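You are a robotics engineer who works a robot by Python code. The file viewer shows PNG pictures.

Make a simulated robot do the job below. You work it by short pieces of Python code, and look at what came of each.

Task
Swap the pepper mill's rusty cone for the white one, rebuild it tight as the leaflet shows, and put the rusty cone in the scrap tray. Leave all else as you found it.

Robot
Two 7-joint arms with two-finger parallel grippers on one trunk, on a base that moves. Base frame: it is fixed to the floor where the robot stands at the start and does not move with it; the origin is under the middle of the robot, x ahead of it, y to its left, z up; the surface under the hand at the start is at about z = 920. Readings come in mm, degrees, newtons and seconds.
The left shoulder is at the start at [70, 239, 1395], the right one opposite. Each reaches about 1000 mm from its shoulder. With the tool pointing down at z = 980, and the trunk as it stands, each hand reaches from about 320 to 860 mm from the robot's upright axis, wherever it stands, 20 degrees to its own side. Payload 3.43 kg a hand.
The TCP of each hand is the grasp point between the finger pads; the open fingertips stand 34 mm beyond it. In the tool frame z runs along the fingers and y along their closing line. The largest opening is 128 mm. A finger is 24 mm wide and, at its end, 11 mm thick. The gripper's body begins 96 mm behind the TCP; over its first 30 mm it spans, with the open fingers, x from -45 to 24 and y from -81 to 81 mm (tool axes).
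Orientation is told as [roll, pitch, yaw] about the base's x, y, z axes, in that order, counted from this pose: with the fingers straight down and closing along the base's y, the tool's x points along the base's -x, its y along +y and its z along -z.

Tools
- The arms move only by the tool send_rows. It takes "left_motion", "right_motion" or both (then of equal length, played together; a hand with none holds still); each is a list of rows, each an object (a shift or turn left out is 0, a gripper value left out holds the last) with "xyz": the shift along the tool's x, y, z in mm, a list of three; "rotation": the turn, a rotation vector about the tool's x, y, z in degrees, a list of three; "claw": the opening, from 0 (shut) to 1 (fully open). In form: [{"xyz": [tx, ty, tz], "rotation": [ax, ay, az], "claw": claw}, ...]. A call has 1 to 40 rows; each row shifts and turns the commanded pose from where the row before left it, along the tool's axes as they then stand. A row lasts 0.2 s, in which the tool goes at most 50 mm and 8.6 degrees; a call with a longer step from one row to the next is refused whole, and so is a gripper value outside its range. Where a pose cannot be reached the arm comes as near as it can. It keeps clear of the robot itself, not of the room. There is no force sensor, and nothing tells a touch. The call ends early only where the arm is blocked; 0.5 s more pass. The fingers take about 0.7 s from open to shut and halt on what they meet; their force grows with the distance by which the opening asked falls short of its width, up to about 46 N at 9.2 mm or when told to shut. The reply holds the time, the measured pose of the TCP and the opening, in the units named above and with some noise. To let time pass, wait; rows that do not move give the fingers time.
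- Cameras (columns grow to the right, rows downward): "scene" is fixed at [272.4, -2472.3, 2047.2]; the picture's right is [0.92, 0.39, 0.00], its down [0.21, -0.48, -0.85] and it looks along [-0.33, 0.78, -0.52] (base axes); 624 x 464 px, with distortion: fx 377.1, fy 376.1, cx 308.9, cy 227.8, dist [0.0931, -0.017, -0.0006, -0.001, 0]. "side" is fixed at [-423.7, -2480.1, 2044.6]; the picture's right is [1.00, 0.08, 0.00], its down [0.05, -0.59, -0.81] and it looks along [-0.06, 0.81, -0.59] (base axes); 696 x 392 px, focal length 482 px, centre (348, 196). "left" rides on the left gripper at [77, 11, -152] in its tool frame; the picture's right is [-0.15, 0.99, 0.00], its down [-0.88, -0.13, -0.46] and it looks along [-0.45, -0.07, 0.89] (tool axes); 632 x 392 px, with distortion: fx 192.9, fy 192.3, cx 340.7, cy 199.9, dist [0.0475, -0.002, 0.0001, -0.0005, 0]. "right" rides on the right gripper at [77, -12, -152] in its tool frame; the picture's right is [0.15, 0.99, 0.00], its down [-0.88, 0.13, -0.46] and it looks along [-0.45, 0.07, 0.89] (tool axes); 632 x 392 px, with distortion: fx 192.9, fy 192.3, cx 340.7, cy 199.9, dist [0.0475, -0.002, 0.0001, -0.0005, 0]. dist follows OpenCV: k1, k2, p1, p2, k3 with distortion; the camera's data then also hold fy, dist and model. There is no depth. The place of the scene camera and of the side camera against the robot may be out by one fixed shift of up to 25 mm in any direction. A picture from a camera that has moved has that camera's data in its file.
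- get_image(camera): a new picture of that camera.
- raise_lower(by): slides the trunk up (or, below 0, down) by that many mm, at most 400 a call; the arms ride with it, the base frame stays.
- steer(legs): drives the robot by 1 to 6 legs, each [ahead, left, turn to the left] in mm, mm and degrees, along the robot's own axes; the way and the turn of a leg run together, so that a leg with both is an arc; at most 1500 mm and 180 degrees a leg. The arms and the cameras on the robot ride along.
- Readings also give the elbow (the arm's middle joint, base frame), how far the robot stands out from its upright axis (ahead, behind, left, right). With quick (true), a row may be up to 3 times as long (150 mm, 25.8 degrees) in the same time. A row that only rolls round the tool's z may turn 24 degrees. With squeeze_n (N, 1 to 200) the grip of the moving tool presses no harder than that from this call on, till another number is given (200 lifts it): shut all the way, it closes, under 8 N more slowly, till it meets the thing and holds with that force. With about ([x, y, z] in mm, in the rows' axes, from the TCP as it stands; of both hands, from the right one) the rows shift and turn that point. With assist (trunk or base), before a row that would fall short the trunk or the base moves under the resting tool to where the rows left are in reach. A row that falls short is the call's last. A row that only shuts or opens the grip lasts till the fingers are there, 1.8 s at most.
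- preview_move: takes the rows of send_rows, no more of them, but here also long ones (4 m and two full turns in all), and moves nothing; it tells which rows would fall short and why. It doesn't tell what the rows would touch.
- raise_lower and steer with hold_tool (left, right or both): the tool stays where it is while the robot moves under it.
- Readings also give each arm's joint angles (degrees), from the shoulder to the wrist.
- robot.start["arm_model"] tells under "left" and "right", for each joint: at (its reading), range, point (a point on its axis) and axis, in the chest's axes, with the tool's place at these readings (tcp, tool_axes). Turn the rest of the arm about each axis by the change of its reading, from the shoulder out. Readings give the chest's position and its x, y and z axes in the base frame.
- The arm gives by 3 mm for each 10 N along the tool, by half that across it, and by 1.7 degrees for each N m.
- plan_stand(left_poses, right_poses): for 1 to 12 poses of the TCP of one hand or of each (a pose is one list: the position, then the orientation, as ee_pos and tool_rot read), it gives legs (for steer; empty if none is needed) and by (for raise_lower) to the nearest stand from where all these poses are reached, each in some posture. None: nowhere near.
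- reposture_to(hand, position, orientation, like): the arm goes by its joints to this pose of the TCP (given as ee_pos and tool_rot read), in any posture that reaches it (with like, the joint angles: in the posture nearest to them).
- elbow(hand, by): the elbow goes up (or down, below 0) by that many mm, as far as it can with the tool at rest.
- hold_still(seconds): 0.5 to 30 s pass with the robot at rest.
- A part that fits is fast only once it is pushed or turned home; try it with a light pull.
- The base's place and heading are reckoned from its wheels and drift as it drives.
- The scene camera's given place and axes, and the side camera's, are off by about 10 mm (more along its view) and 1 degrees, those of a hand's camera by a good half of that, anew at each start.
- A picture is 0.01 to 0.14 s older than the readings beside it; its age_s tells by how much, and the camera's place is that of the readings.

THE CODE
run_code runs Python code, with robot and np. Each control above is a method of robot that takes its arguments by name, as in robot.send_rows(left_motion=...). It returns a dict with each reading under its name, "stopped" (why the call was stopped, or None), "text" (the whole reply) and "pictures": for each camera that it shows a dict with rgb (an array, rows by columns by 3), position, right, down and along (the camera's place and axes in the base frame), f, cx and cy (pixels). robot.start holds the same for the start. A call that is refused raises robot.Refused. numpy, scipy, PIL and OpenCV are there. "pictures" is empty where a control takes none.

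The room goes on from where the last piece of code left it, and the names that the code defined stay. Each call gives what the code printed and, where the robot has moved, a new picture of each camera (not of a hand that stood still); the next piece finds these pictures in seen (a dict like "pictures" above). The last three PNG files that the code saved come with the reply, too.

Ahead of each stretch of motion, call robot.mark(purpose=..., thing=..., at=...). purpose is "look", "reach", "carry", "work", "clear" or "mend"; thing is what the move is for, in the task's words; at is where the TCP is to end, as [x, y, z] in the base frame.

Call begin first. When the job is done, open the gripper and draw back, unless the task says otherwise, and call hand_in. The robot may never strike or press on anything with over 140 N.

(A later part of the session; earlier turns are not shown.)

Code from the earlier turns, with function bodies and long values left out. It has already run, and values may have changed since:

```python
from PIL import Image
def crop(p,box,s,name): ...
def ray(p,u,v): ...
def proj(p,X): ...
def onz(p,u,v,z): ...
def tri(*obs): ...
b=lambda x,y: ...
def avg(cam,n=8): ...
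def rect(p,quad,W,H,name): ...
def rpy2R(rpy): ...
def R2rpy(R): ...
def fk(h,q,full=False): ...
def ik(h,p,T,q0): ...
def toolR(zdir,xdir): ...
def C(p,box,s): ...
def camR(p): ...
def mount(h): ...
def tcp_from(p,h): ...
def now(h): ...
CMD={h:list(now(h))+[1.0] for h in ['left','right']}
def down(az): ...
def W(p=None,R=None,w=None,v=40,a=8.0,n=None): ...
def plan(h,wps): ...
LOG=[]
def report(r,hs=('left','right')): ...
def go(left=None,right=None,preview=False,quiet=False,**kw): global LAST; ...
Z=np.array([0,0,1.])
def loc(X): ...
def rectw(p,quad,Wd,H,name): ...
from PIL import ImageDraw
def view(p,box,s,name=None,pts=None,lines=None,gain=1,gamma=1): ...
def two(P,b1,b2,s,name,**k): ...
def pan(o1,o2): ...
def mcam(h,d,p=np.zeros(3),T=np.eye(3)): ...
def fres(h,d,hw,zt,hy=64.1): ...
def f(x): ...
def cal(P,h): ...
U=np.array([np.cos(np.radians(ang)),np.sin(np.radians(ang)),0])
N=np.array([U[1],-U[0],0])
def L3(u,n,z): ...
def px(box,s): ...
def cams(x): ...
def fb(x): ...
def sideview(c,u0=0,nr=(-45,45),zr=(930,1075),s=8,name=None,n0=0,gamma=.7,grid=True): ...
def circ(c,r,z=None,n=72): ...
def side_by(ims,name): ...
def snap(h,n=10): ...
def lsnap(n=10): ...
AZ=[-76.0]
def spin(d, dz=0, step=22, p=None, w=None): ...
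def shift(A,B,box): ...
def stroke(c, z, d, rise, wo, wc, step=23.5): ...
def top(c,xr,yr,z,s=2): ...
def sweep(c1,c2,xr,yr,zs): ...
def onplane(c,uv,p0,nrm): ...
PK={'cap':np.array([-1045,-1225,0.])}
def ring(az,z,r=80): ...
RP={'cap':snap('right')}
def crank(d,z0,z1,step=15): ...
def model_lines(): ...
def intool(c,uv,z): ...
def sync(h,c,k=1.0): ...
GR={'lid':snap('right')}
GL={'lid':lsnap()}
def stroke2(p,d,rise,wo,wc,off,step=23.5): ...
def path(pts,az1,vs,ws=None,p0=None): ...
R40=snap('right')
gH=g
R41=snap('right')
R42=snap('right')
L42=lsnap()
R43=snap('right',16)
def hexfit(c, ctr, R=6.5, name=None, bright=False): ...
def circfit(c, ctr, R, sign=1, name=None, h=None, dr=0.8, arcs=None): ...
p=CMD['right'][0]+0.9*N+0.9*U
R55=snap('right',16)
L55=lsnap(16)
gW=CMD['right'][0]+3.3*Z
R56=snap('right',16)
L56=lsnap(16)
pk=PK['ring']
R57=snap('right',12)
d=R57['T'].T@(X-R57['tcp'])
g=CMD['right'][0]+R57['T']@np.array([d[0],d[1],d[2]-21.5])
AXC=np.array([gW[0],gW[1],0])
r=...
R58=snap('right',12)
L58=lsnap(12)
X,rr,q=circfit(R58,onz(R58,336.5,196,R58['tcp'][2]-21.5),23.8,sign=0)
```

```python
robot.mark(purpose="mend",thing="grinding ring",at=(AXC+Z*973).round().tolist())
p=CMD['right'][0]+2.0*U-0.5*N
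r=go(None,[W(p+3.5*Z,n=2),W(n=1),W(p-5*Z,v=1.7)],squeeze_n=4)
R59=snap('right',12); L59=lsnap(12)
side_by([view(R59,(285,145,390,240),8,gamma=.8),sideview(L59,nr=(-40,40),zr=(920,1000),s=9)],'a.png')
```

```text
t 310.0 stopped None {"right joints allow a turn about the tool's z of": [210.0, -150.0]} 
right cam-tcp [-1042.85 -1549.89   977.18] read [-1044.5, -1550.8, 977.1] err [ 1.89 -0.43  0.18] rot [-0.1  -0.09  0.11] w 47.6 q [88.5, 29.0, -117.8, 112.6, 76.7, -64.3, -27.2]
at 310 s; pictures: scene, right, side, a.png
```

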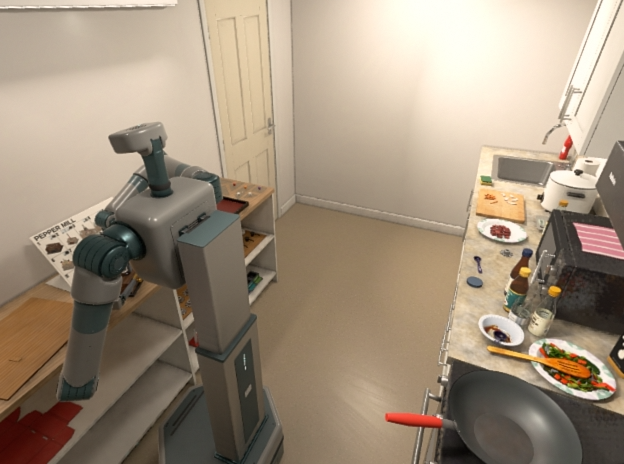

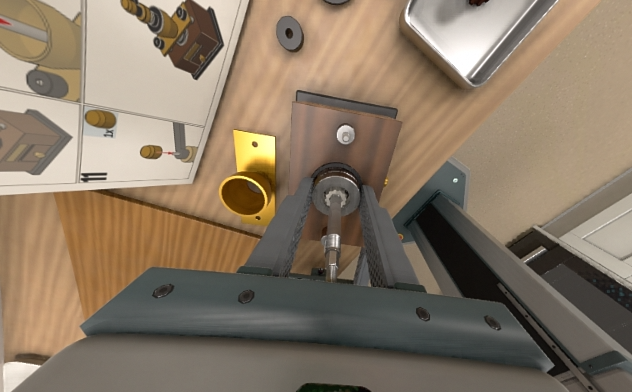

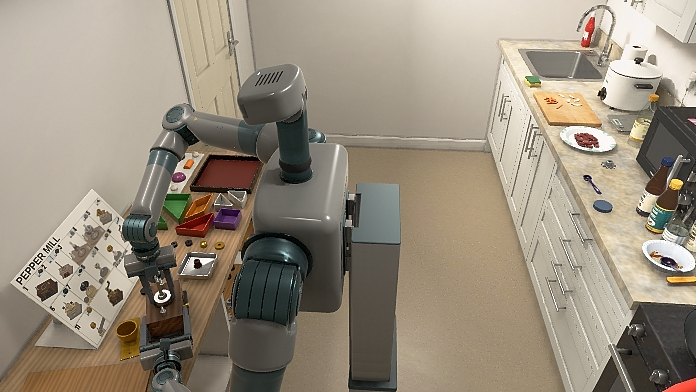

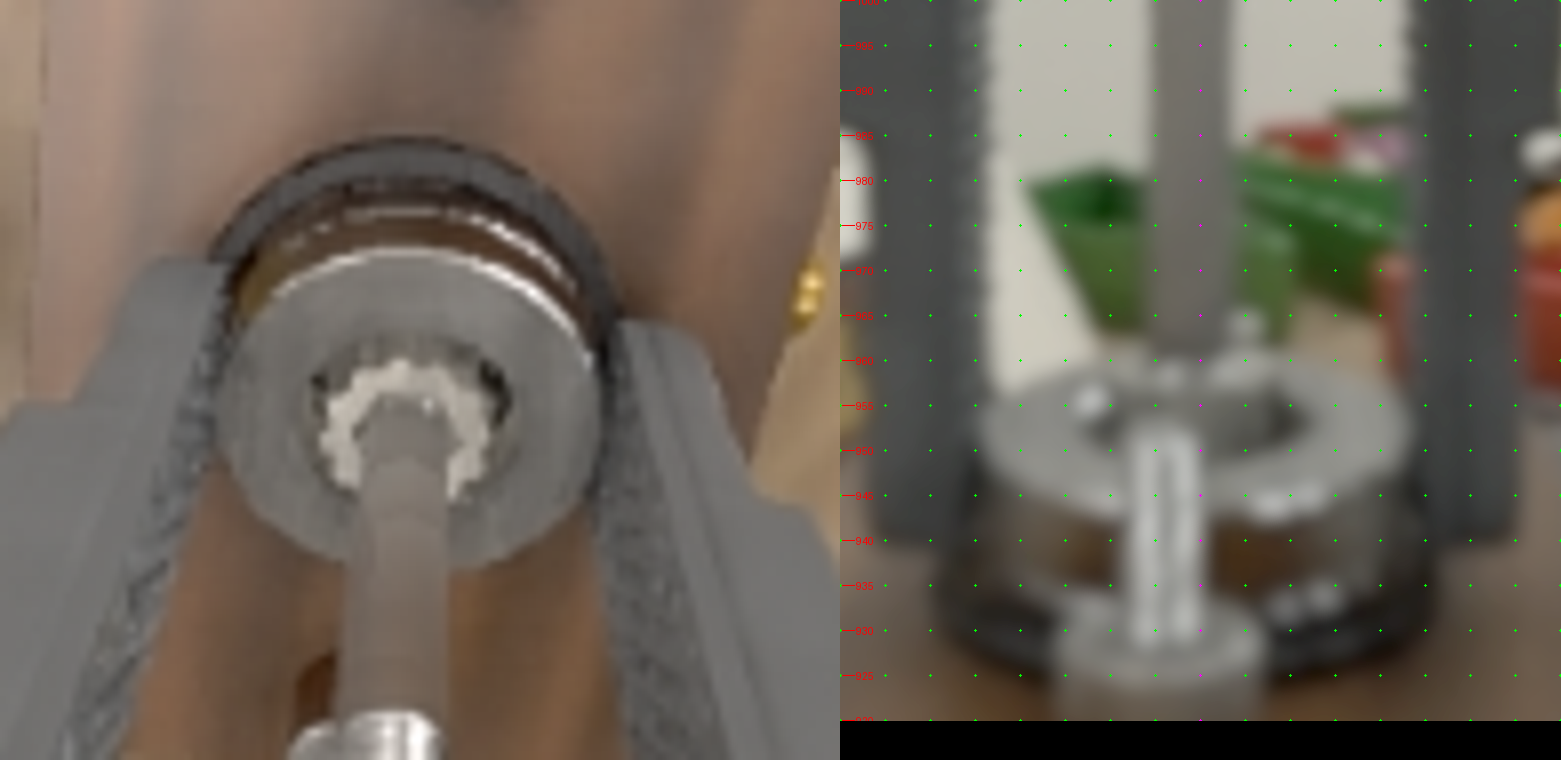

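```python
p=CMD['right'][0].copy()
r=go(None,[W(p-5.5*Z,v=1.4)])
R60=snap('right',12); L60=lsnap(12)
side_by([view(R60,(285,145,390,240),7,gamma=.8),sideview(L60,nr=(-35,35),zr=(920,980),s=9),sideview(L42,nr=(-35,35),zr=(920,980),s=9)],'a.png')
```

```text
t 311.2 stopped None {"right joints allow a turn about the tool's z of": [210.0, -150.0]} 
right cam-tcp [-1044.3  -1550.19   973.59] read [-1045.3, -1550.6, 972.5] err [ 0.44 -0.73  2.09] rot [-0.1   0.03  0.25] w 47.7 q [88.1, 28.8, -117.8, 112.1, 76.4, -64.1, -27.4]
at 311 s; pictures: scene, right, side, a.png
```

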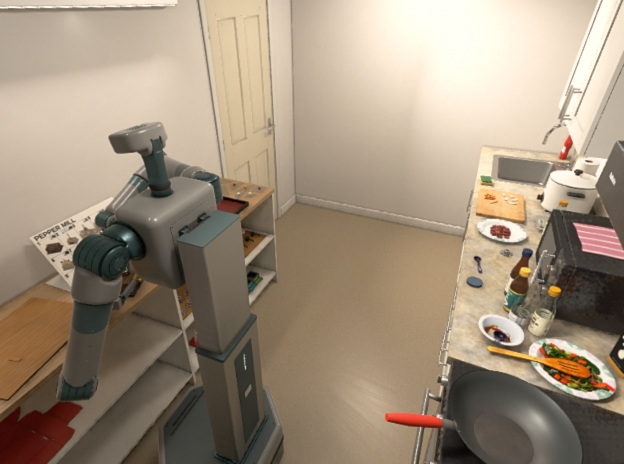

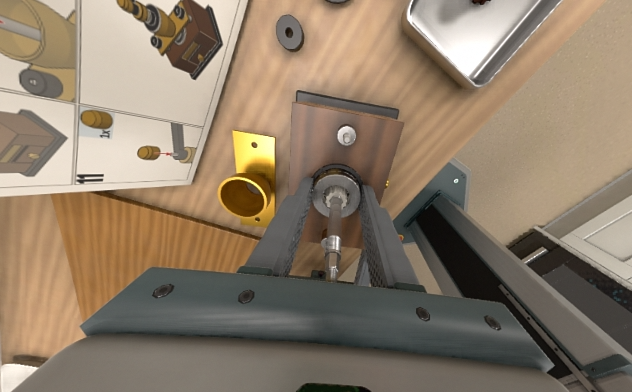

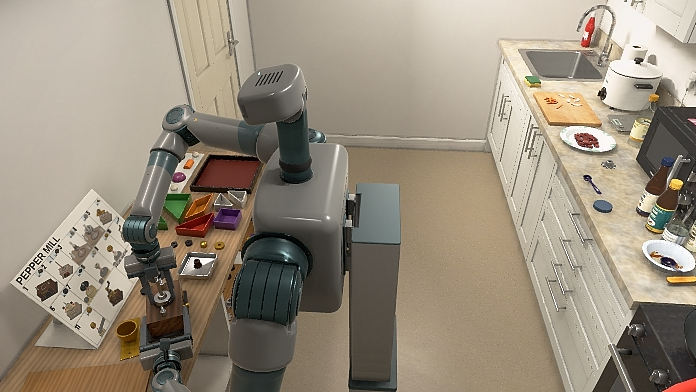

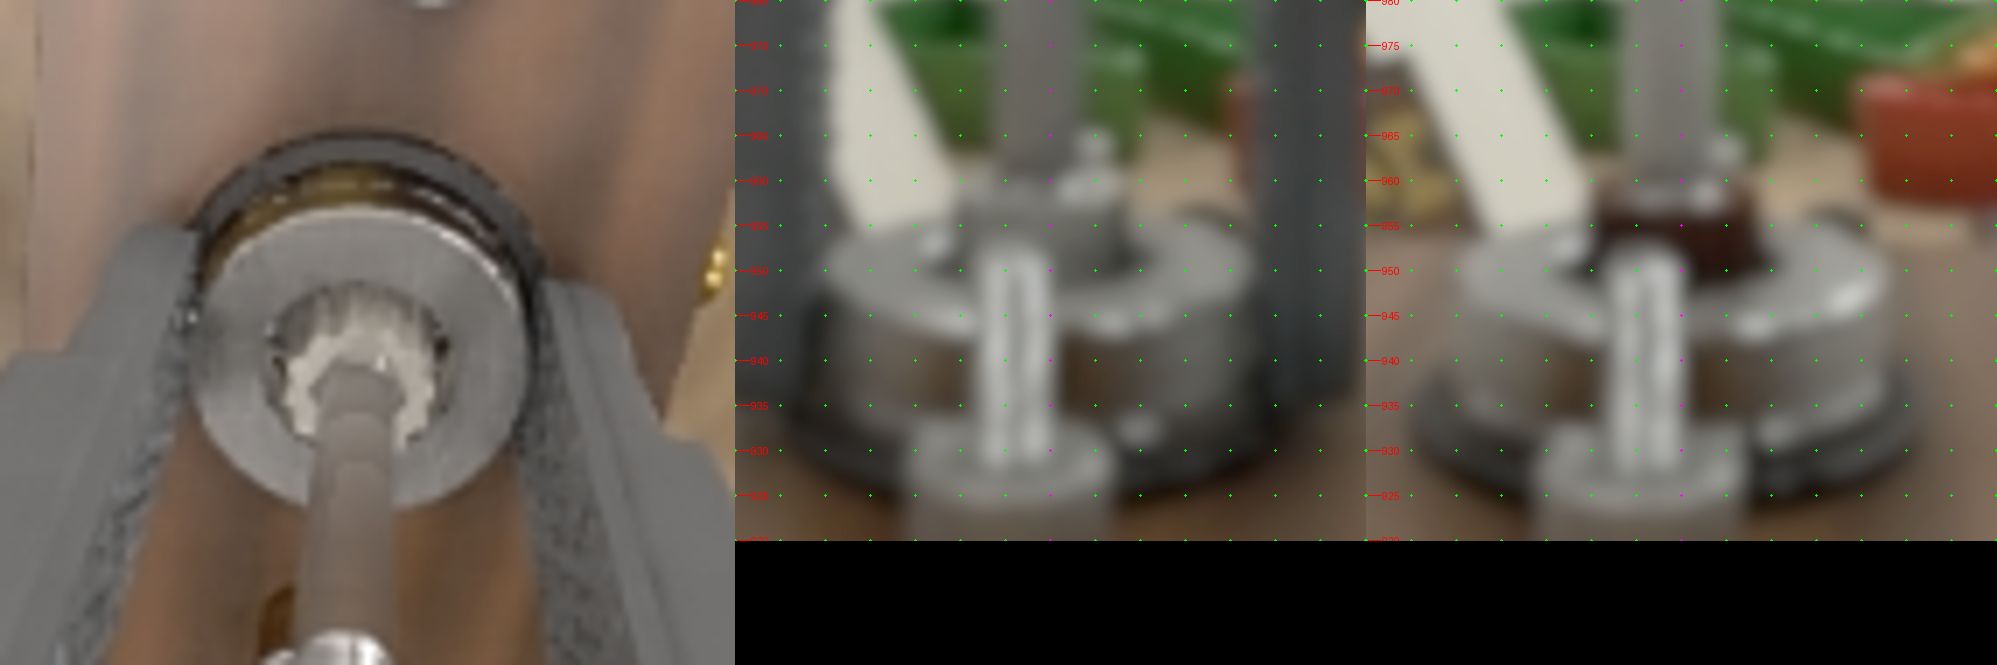

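```python
gRg=CMD['right'][0]+1.0*Z
robot.mark(purpose="clear",thing="grinding ring",at=(gRg+42*Z).round().tolist())
r=go(None,[W(gRg),W(w=60),W(gRg+42*Z,v=21)],quiet=True,squeeze_n=200)
R61=snap('right',16); L61=lsnap(16); print(R61['tcp']-CMD['right'][0])
X,rr,q=circfit(R61,onz(R61,337,181,949.5),23.8,sign=0); X2,rr2,q2=circfit(R61,onz(R61,337,175,934.5),28.0,sign=1); print(R61['T'].T@(X-R61['tcp']),rr,R61['T'].T@(X2-R61['tcp']),rr2)
side_by([view(R61,(285,135,390,240),7,gamma=.8),sideview(L61,nr=(-35,35),zr=(920,980),s=9),sideview(L42,nr=(-35,35),zr=(920,980),s=9)],'a.png')
pk=PK['hop']
robot.mark(purpose="reach",thing="hopper",at=(pk+Z*960).round().tolist())
r=go(None,[W(gRg+48*Z-48*U,v=24)]+path([gRg+48*Z-60*U-55*N,pk+Z*1000,pk+Z*962],205.3,[14,15,13],ws=[66,74,74],p0=gRg+48*Z-48*U))
R62=snap('right',12)
view(R62,(250,120,430,240),7,'b.png',gamma=.8);
```

```text
[ 0.91 -0.35  0.81]
[-2.66 -0.29 65.81] 24.1689393773612 [-1.91 -0.68 80.81] 29.581182636551713
t 316.7 stopped None {"right joints allow a turn about the tool's z of": [300.0, -40.0]} 
right cam-tcp [-1127.52 -1636.96   960.36] read [-1129.7, -1637.0, 962.2] err [ 1.75 -0.16 -1.64] rot [-0.19  0.08  0.13] w 74.4 q [86.6, 14.7, -116.7, 89.3, 86.3, -62.3, -127.8]
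at 317 s; pictures: scene, right, side, a.png, b.png
```

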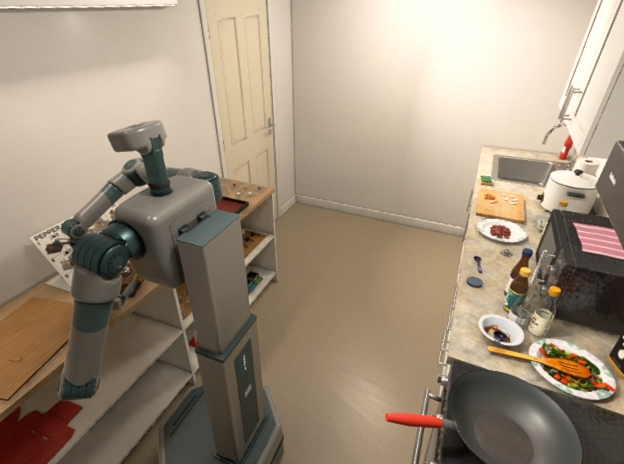

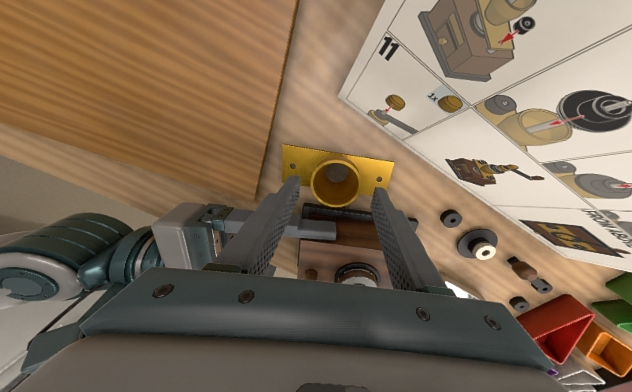

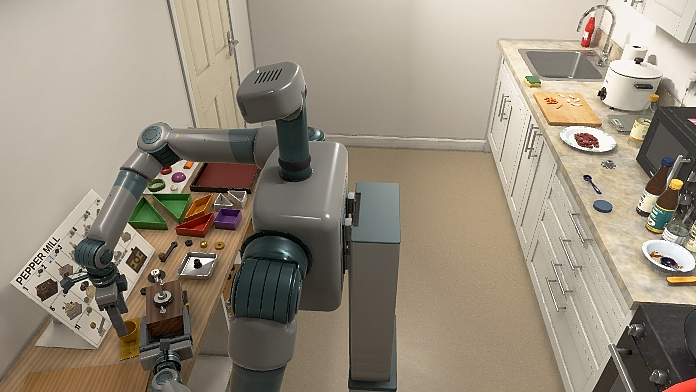

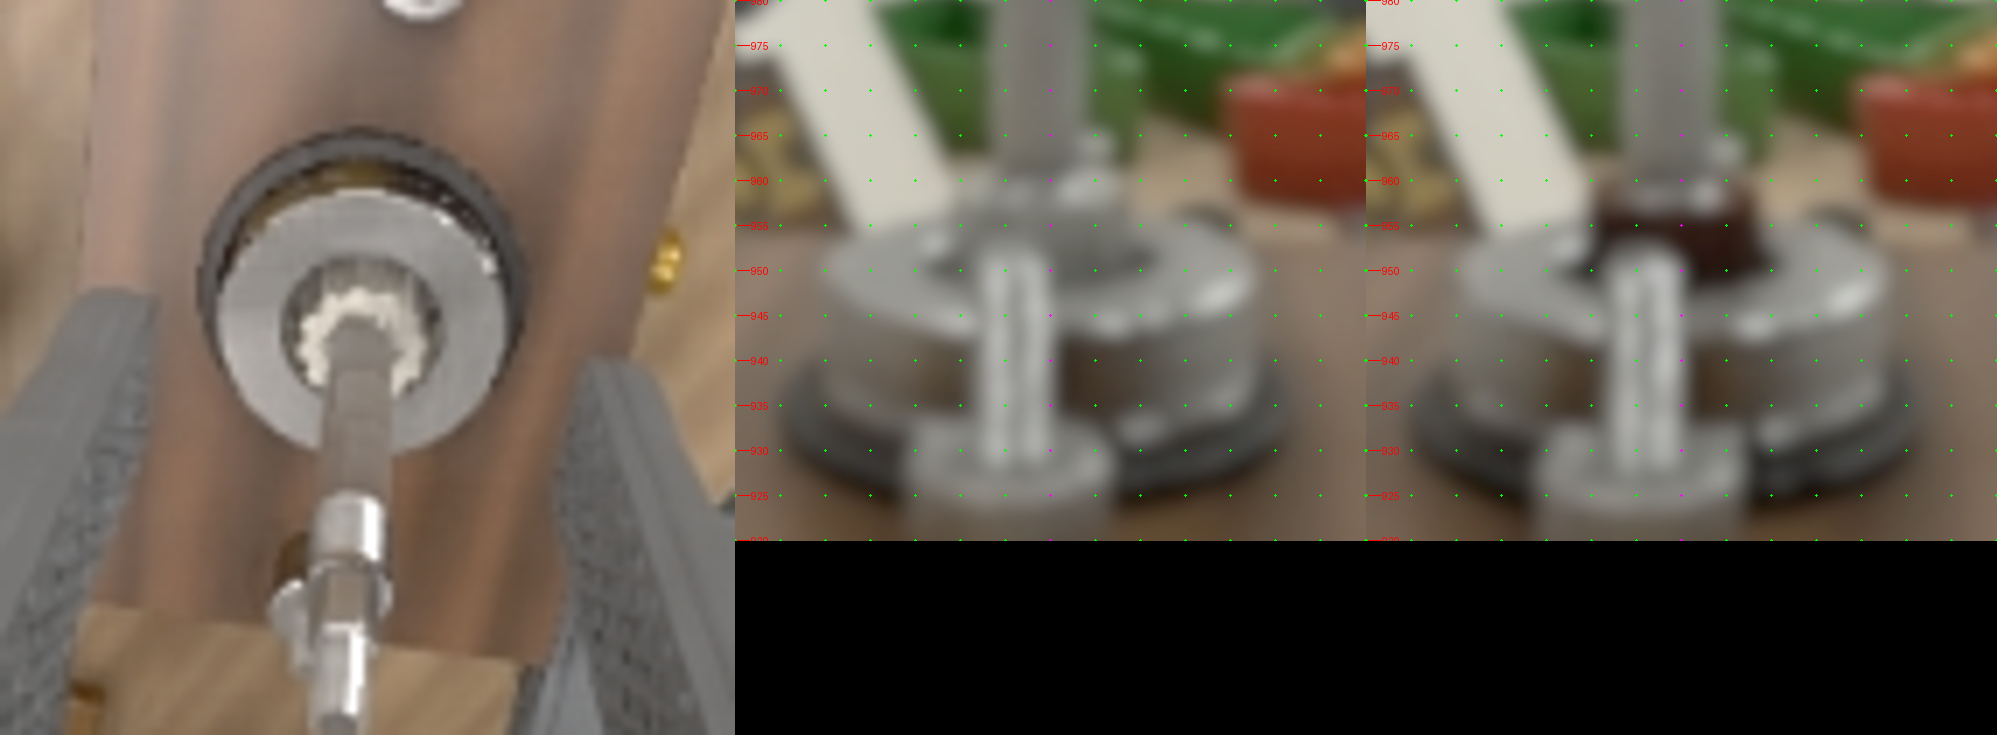

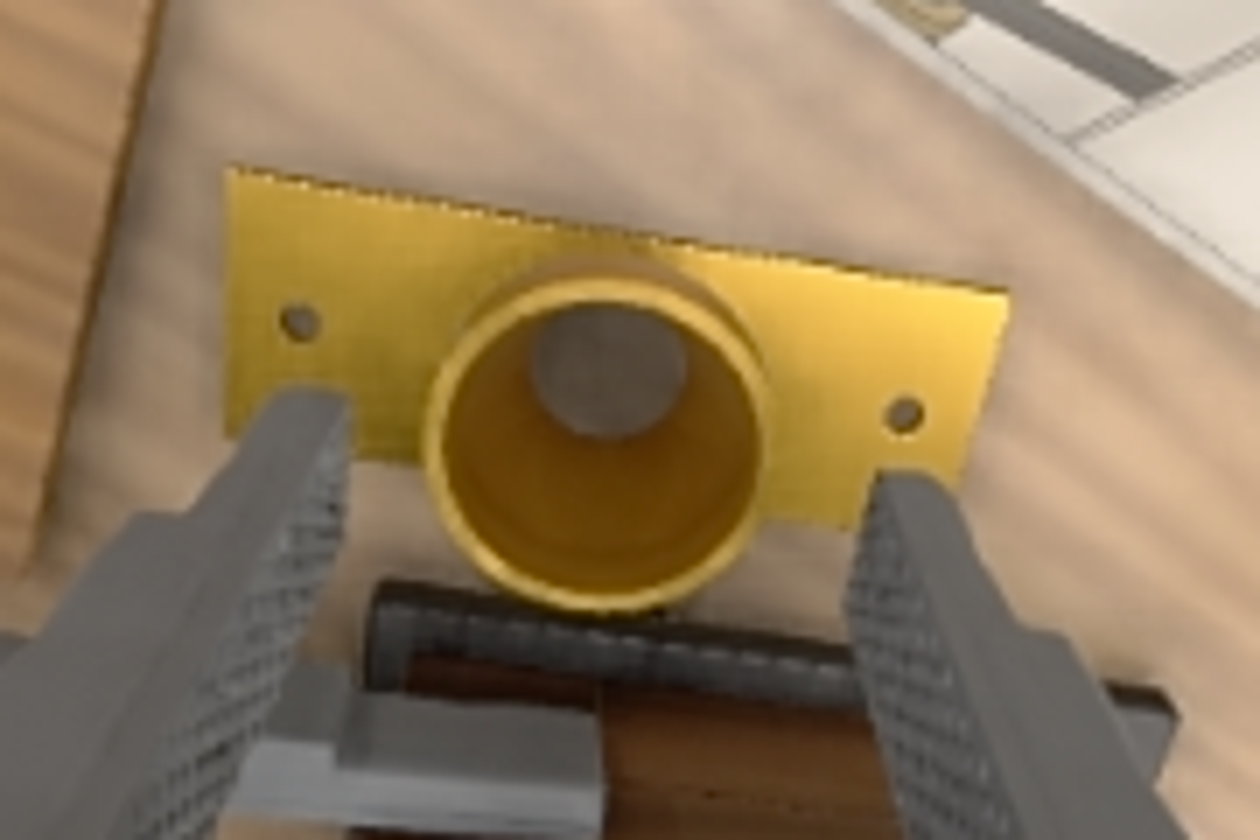

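```python
def blob(c,uv,rad=4,sign=-1):
    g=c['rgb'].astype(float).mean(2); u,v=uv
    for it in range(5):
        X,Y=np.meshgrid(np.arange(int(u)-rad-3,int(u)+rad+5),np.arange(int(v)-rad-3,int(v)+rad+5)); d=np.hypot(X-u,Y-v); G=g[Y,X]
        bg=np.median(G[(d>rad)&(d<rad+2)]); w=np.clip(sign*(G-bg),0,None)*(d<=rad+.5); w=np.clip(w,0,np.percentile(w[d<2],50)); w[w<.25*w.max()]=0
        u,v=(w*X).sum()/w.sum(),(w*Y).sum()/w.sum()
    return np.array([u,v])
def pair(c,u1,u2,dist=115.8):
    zs=np.arange(0,200,.1); f=lambda z:np.linalg.norm(intool(c,u1,z)-intool(c,u2,z))
    z=np.interp(dist,[f(0),f(200)],[0,200]); a,b=intool(c,u1,z),intool(c,u2,z)
    return (a+b)/2,np.degrees(np.arctan2(b[0]-a[0],b[1]-a[1]))
H0=[blob(R41,px((250,140),5)(*q)) for q in ((175,186),(681,264))]; print(H0,pair(R41,*H0))
H42=[blob(R42,q) for q in H0]; print(H42,pair(R42,*H42))
H1=[blob(R62,px((250,120),7)(*q)) for q in ((299,322),(904,414))]; print(H1,pair(R62,*H1))
print('studs R40',pair(R40,px((250,110),7)(270,417),px((250,110),7)(920,515)),'R43',pair(R43,px((260,125),8)(149,480),px((260,125),8)(1043,615)),'GR',pair(GR['hop'],px((250,140),5)(161,203),px((250,140),5)(693,284)))
```

```text
[array([284.62, 177.14]), array([385.65, 192.59])] (array([-3.18, -0.13, 56.66]), np.float64(-0.8273668134575788))
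[array([284.57, 177.42]), array([385.81, 192.43])] (array([-3.11, -0.1 , 56.36]), np.float64(-0.5495418423750199))
[array([292.23, 165.83]), array([378.76, 178.97])] (array([-2.94, -0.94, 98.41]), np.float64(-0.44916831842224325))
studs R40 (array([-1.36, -1.88, 79.77]), np.float64(-0.4786213860058279)) R43 (array([-2.52, -0.67, 33.53]), np.float64(-0.9270930583303922)) GR (array([-2.09, -0.17, 44.81]), np.float64(-0.8772323550643268))
at 317 s; pictures: none, as the robot has not moved
```

```python
R63=snap('right'); L63=lsnap()
print(R63['tcp'], R63['w'], LAST.keys())
side_by([view(R63,(160,40,520,330),3),view(R41,(160,40,520,330),3).crop((0,0,900,870))],'a.png')
sideview(L63,0,(-60,60),(915,1075),6,'b.png')
sc=robot.get_image(camera='scene')['pictures']['scene']
Image.fromarray(sc['rgb']).resize((1248,928),Image.BICUBIC).save('c.png')
```

```text
[-1128.61 -1636.98   961.28] 74.4 dict_keys(['stopped', 'text', 'time', 'left_ee_pos', 'left_tool_rot', 'left_gripper_width', 'left_joint angles', 'left_elbow', 'right_ee_pos', 'right_tool_rot', 'right_gripper_width', 'right_joint angles', 'right_elbow', "right joints allow a turn about the tool's z of", 'trunk travel left (down, up)', 'robot x, y, heading', 'stands out', 'chest position', 'chest axes', 'pictures'])
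at 317 s; pictures: a.png, b.png, c.png
```

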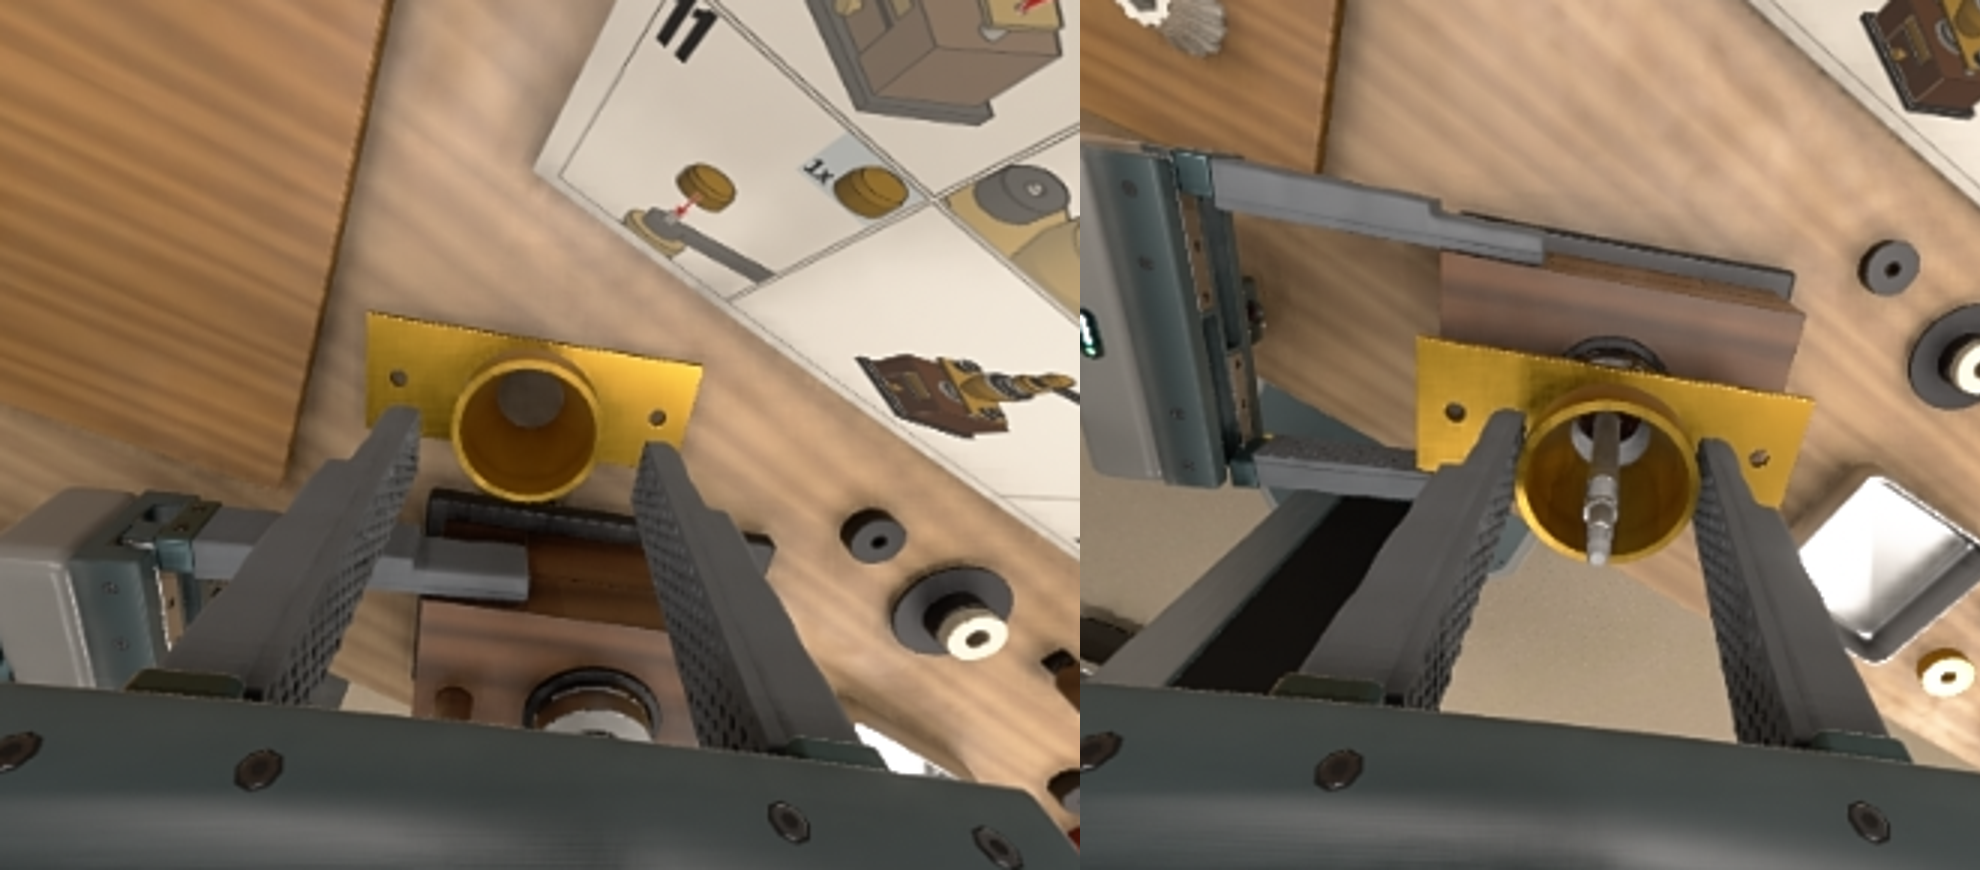

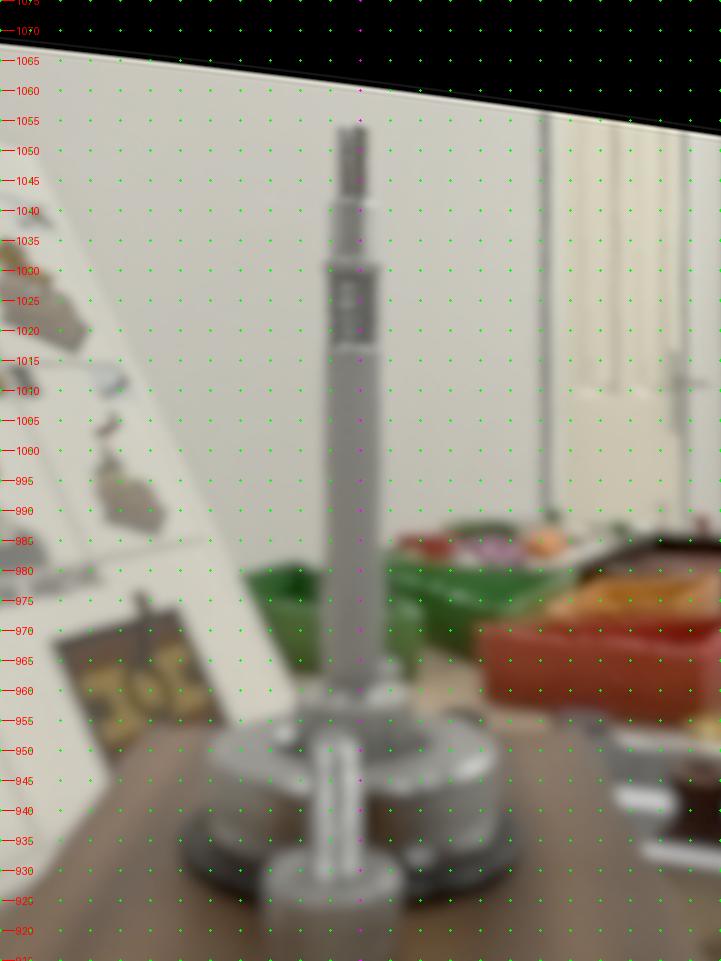

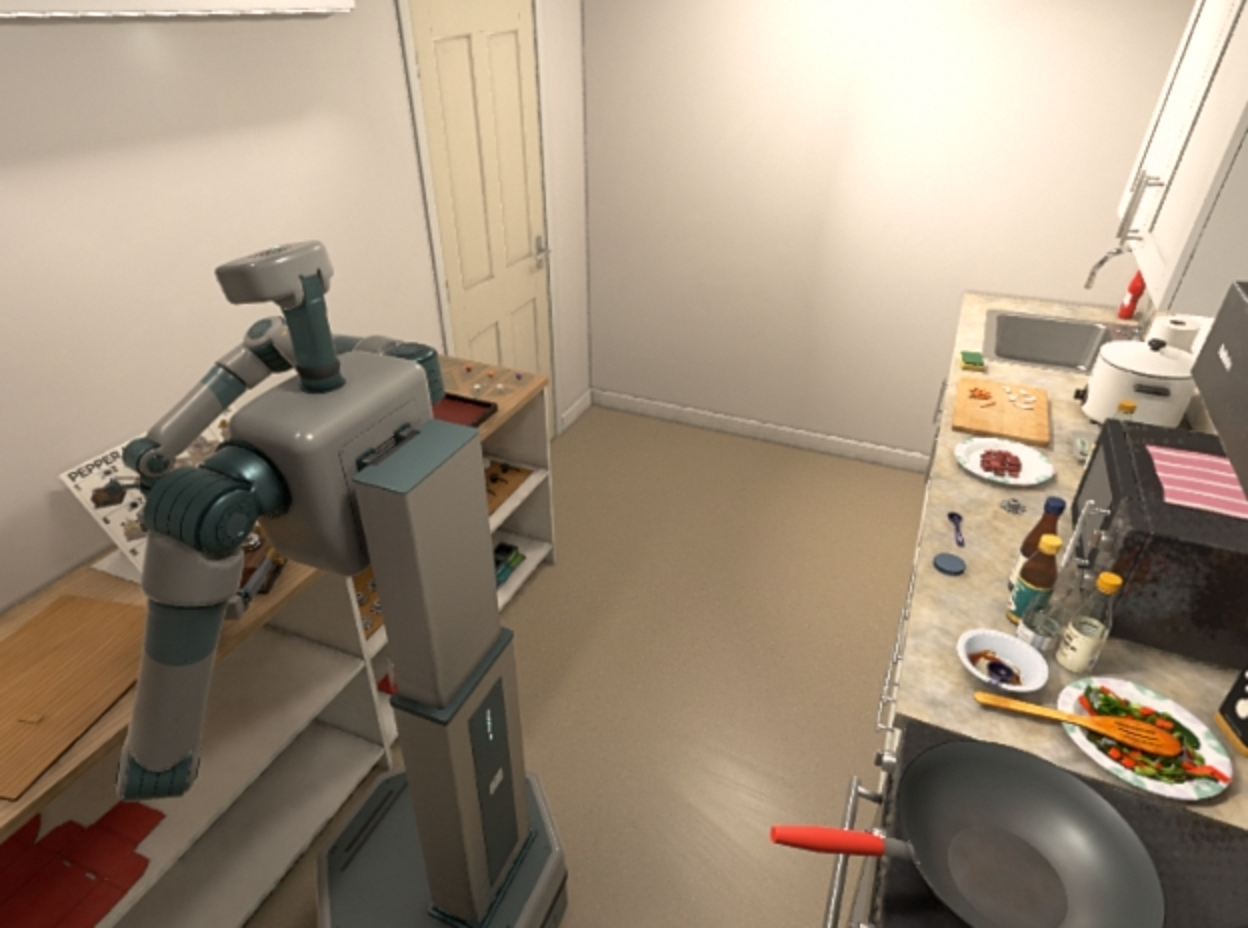

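```python
for t,c,tx in LOG:
    p,R,cl=c['right']
    if t>215: print(round(t,1),np.round(p,1),round(np.degrees(np.arctan2(R[1,0],R[0,0])),1),round(float(cl)*128,1))
print(gH, GR['hop']['tcp'], GR['hop']['cmd'][0], R41['tcp'],R41['cmd'][0], RP['hop']['tcp'])
```

```text
219.0 [-1069.7 -1495.7   994.6] -117.0 10.0
226.6 [-1069.7 -1495.7   995.4] -117.0 10.0
234.2 [-1069.7 -1495.7   997.7] -117.0 10.0
237.5 [-1162. -1458.   896.] -132.0 10.0
239.2 [-1162. -1458.   950.] -132.0 36.0
242.1 [-1047.2 -1548.2  1048. ] -154.7 74.0
244.0 [-1046.5 -1550.4  1013.8] -154.7 42.0
245.7 [-1046.5 -1550.4  1035.8] -154.7 42.0
249.8 [-1129.3 -1636.8   923.8] -154.7 42.0
251.3 [-1129.3 -1636.8   975. ] -154.7 72.0
253.5 [-1046.4 -1550.4  1003. ] -154.7 66.0
255.6 [-1045.2 -1550.6   973.7] -154.7 34.0
257.6 [-1045.2 -1550.6  1007.7] -154.7 34.0
262.1 [ -978.  -1428.    902.5] 115.3 34.0
263.6 [ -978. -1428.   958.] 115.3 60.0
265.7 [-1045.1 -1550.8  1012. ] 115.3 40.0
267.8 [-1044.5 -1551.    981.2] 115.3 5.0
269.6 [-1044.5 -1551.   1001.2] 115.3 5.0
272.3 [-1044.5 -1551.   1121.2] 115.3 5.0
275.9 [-1030.  -1330.    911.5] 130.0 5.0
277.4 [-1030. -1330.   965.] 130.0 38.0
282.1 [-1067.4 -1773.4   952. ] -142.8 38.0
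284.2 [-1067.1 -1772.7   915.6] -142.8 5.0
289.3 [-1044.5 -1551.   1109.2] 115.3 5.0
291.0 [-1045.  -1551.6  1083.2] 116.0 5.0
292.3 [-1044.5 -1552.5  1071.2] 116.0 5.0
295.3 [-1043.9 -1552.2  1001.2] 116.0 5.0
296.8 [-1043.4 -1551.    977.2] 116.0 5.0
298.4 [-1043.4 -1551.   1014.5] 116.0 38.0
300.8 [ -978. -1428.   945.] 115.3 62.0
303.0 [ -977.8 -1427.7   901. ] 115.3 34.0
308.0 [-1043.4 -1551.    982. ] 115.3 34.0
310.0 [-1044.7 -1549.5   977. ] 115.3 34.0
311.2 [-1044.7 -1549.5   971.5] 115.3 34.0
312.8 [-1044.7 -1549.5  1014.5] 115.3 60.0
316.7 [-1129.3 -1636.8   962. ] -154.7 74.0
[-1046.47 -1550.43  1013.81] [-1045.25 -1550.34  1011.88] [-1046.47 -1550.43  1013.81] [-1047.52 -1550.52  1033.96] [-1046.47 -1550.43  1035.81] [-1128.55 -1636.19   973.61]
at 317 s; pictures: none, as the robot has not moved
```

```python
p=CMD['right'][0]+CMD['right'][1]@np.array([0.2,-0.8,39.5])
robot.mark(purpose='reach',thing='hopper',at=p.tolist())
go(right=[W(p+Z*12,v=28),W(p,v=12,w=68),W(w=42)])
R64=snap('right')
H=[blob(R64,h) for h in H0]; print(H,H0,pair(R64,*H),R64['tcp'])
side_by([view(R64,(220,100,460,280),4),view(R41,(220,100,460,280),4)],'a.png')
```

```text
t 317.9 stopped None {"right joints allow a turn about the tool's z of": [300.0, -40.0]} 
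right cam-tcp [-1129.42 -1641.59   922.32] read [-1131.5, -1639.2, 922.3] err [-0.32 -3.99 -0.18] rot [-0.05 -0.14  0.11] w 57.2 q [82.6, 13.3, -117.2, 85.1, 84.4, -60.7, -129.1]
[array([285.03, 178.27]), array([385.1 , 192.86])] [array([284.62, 177.14]), array([385.65, 192.59])] (array([-4.8 , -0.09, 58.45]), np.float64(-0.41269963733338216)) [-1130.46 -1640.4    922.31]
at 318 s; pictures: scene, right, side, a.png
```

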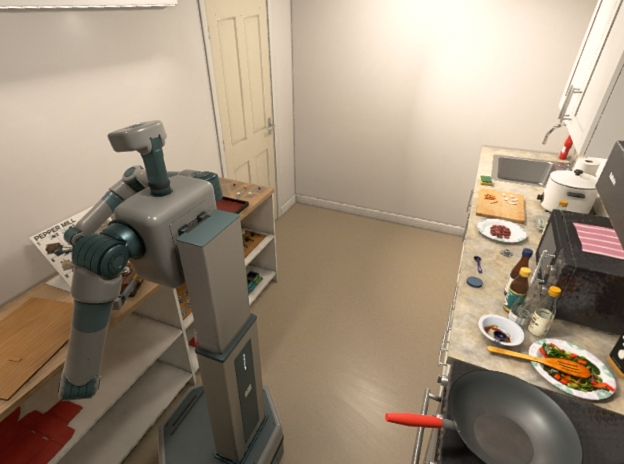

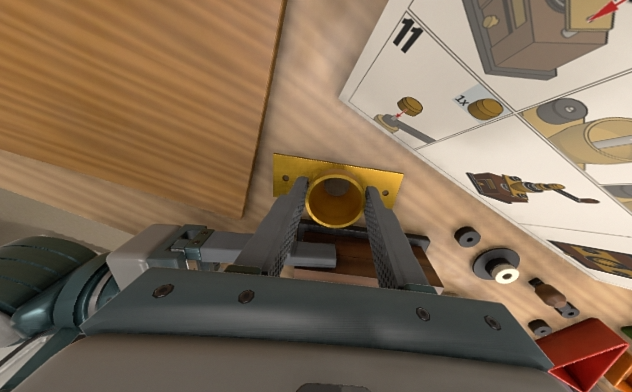

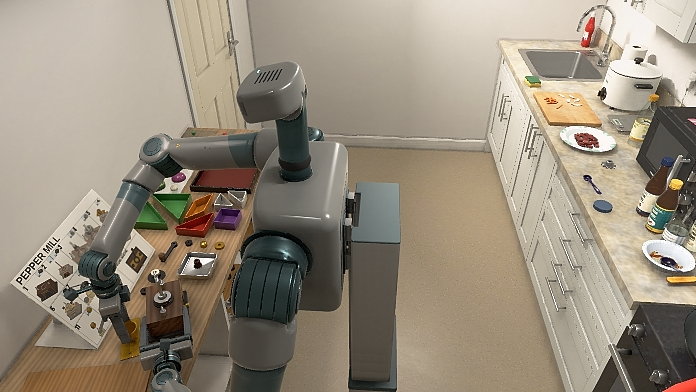

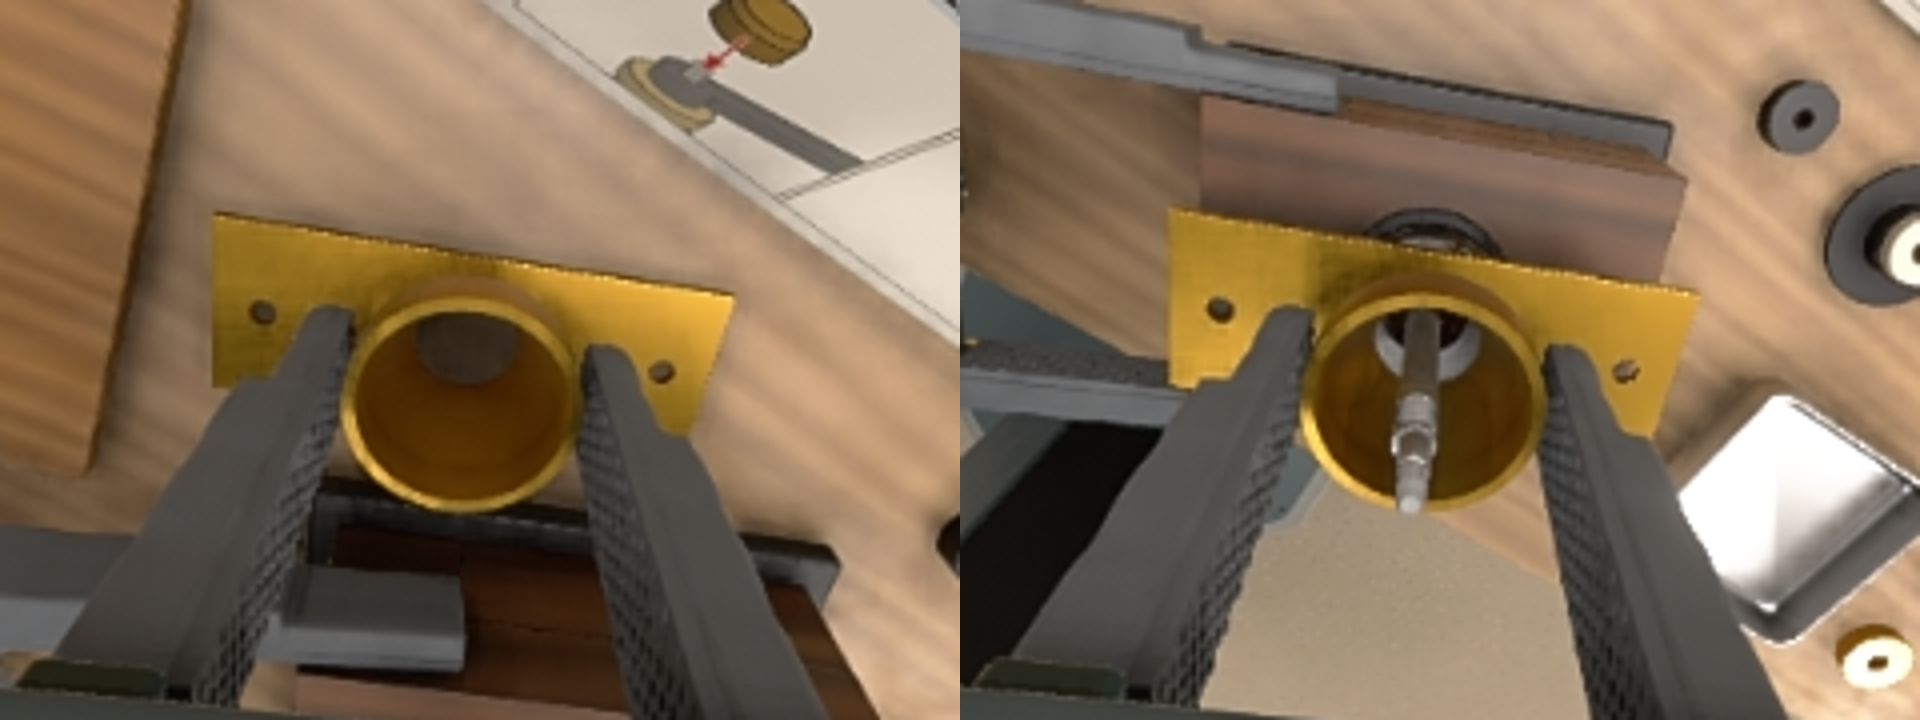

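```python
p0=CMD['right'][0].copy(); tg=np.array([-1047.6,-1551.0,0])
xy=lambda f,z:np.r_[p0[:2]+(tg[:2]-p0[:2])*f,z]
robot.mark(purpose='carry',thing='hopper',at=(tg+Z*1042).tolist())
go(right=[W(xy(0,945),v=25),W(xy(.05,1030),v=45),W(xy(.3,1108),v=45),W(xy(.65,1134),v=45),W(xy(1,1132),v=25),W(xy(1,1124),v=10),W(xy(1,1042),v=22)])
R65=snap('right'); L65=lsnap()
H=[blob(R65,h) for h in H]; print(H,pair(R65,*H),R65['tcp'])
side_by([view(R65,(220,100,460,280),4),view(R41,(220,100,460,280),4)],'a.png')
sideview(L65,-58,(-40,40),(935,1010),10,'b.png')
```

```text
t 321.3 stopped None {"right joints allow a turn about the tool's z of": [290.0, -50.0]} 
right cam-tcp [-1044.82 -1550.77  1043.6 ] read [-1045.6, -1549.6, 1041.9] err [2.78 0.23 1.6 ] rot [-0.07 -0.13  0.09] w 57.2 q [96.5, 29.5, -117.3, 116.0, 84.4, -65.9, -117.9]
[array([285.28, 177.79]), array([384.82, 192.84])] (array([-4.95, -0.09, 59.52]), np.float64(-0.7388296126386403)) [-1045.21 -1550.19  1042.75]
at 321 s; pictures: scene, right, side, a.png, b.png
```

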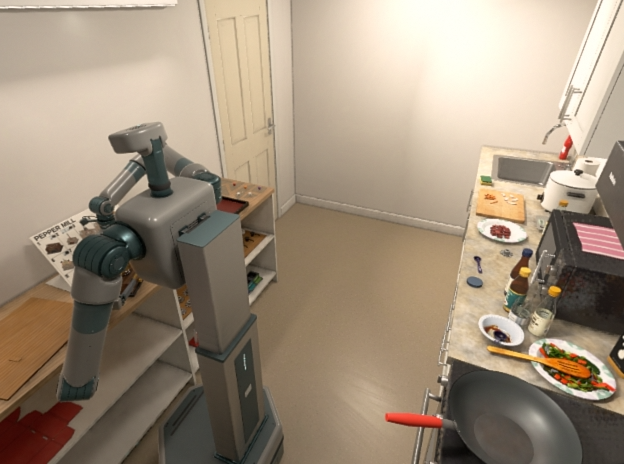

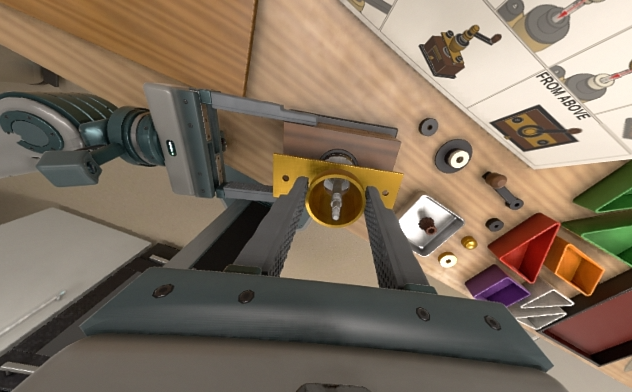

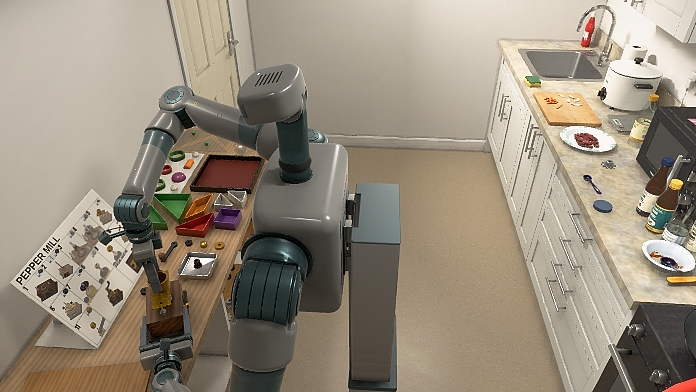

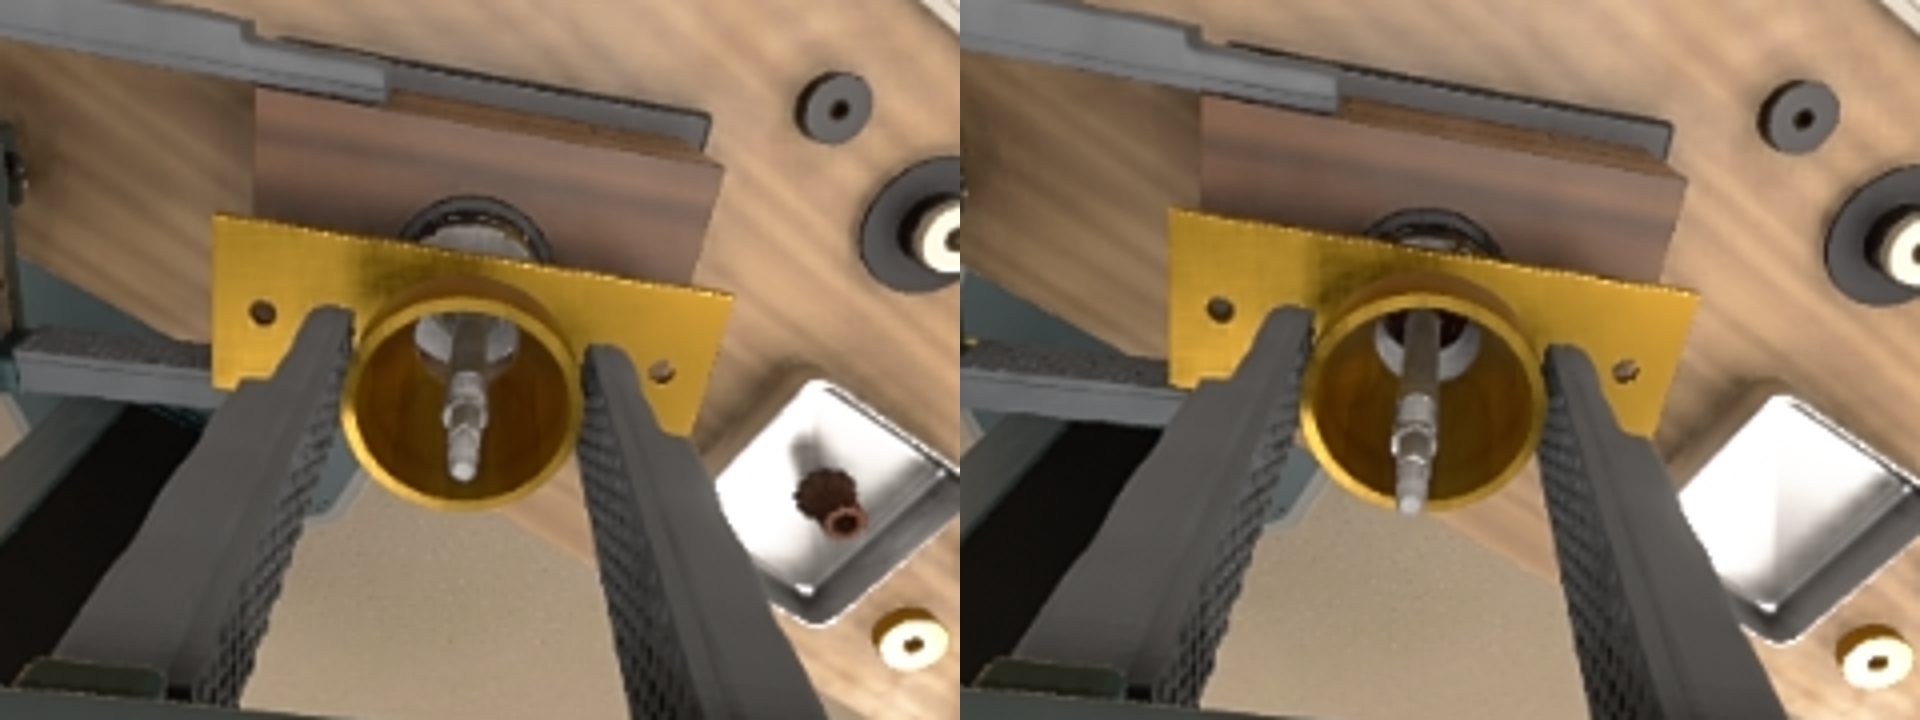

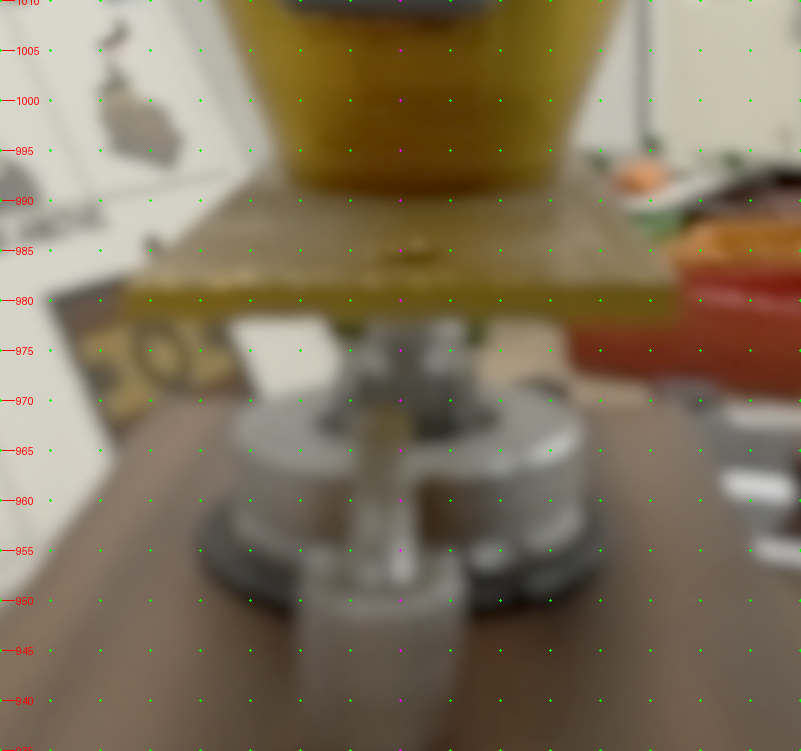

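```python
def toolrect(c,z,xr,yr,s=6):
    T=c['T']; o=c['tcp']+T[:,2]*z
    P=lambda x,y:o+T[:,0]*x+T[:,1]*y
    a=rectw(c,[P(xr[1],yr[0]),P(xr[1],yr[1]),P(xr[0],yr[1]),P(xr[0],yr[0])],int((yr[1]-yr[0])*s)+1,int((xr[1]-xr[0])*s)+1,None)
    im=Image.fromarray(a); d=ImageDraw.Draw(im)
    for x in range(int(np.ceil(xr[0]/10))*10,int(xr[1])+1,10):
        for y in range(int(np.ceil(yr[0]/10))*10,int(yr[1])+1,10):
            X,Y=(y-yr[0])*s,(xr[1]-x)*s; d.ellipse([X-1,Y-1,X+1,Y+1],fill=(0,255,0) if x and y else (255,0,255))
    return im
def stack(ims,name):
    im=Image.new('RGB',(max(i.width for i in ims),sum(i.height for i in ims))); y=0
    for i in ims: im.paste(i,(0,y)); y+=i.height
    im.save(name)
stack([toolrect(GR['hop'],81,(0,65),(-90,90),8),toolrect(R41,103,(0,65),(-90,90),8),toolrect(R65,111.5,(0,65),(-90,90),8)],'a.png')
```

```text
at 321 s; pictures: a.png
```

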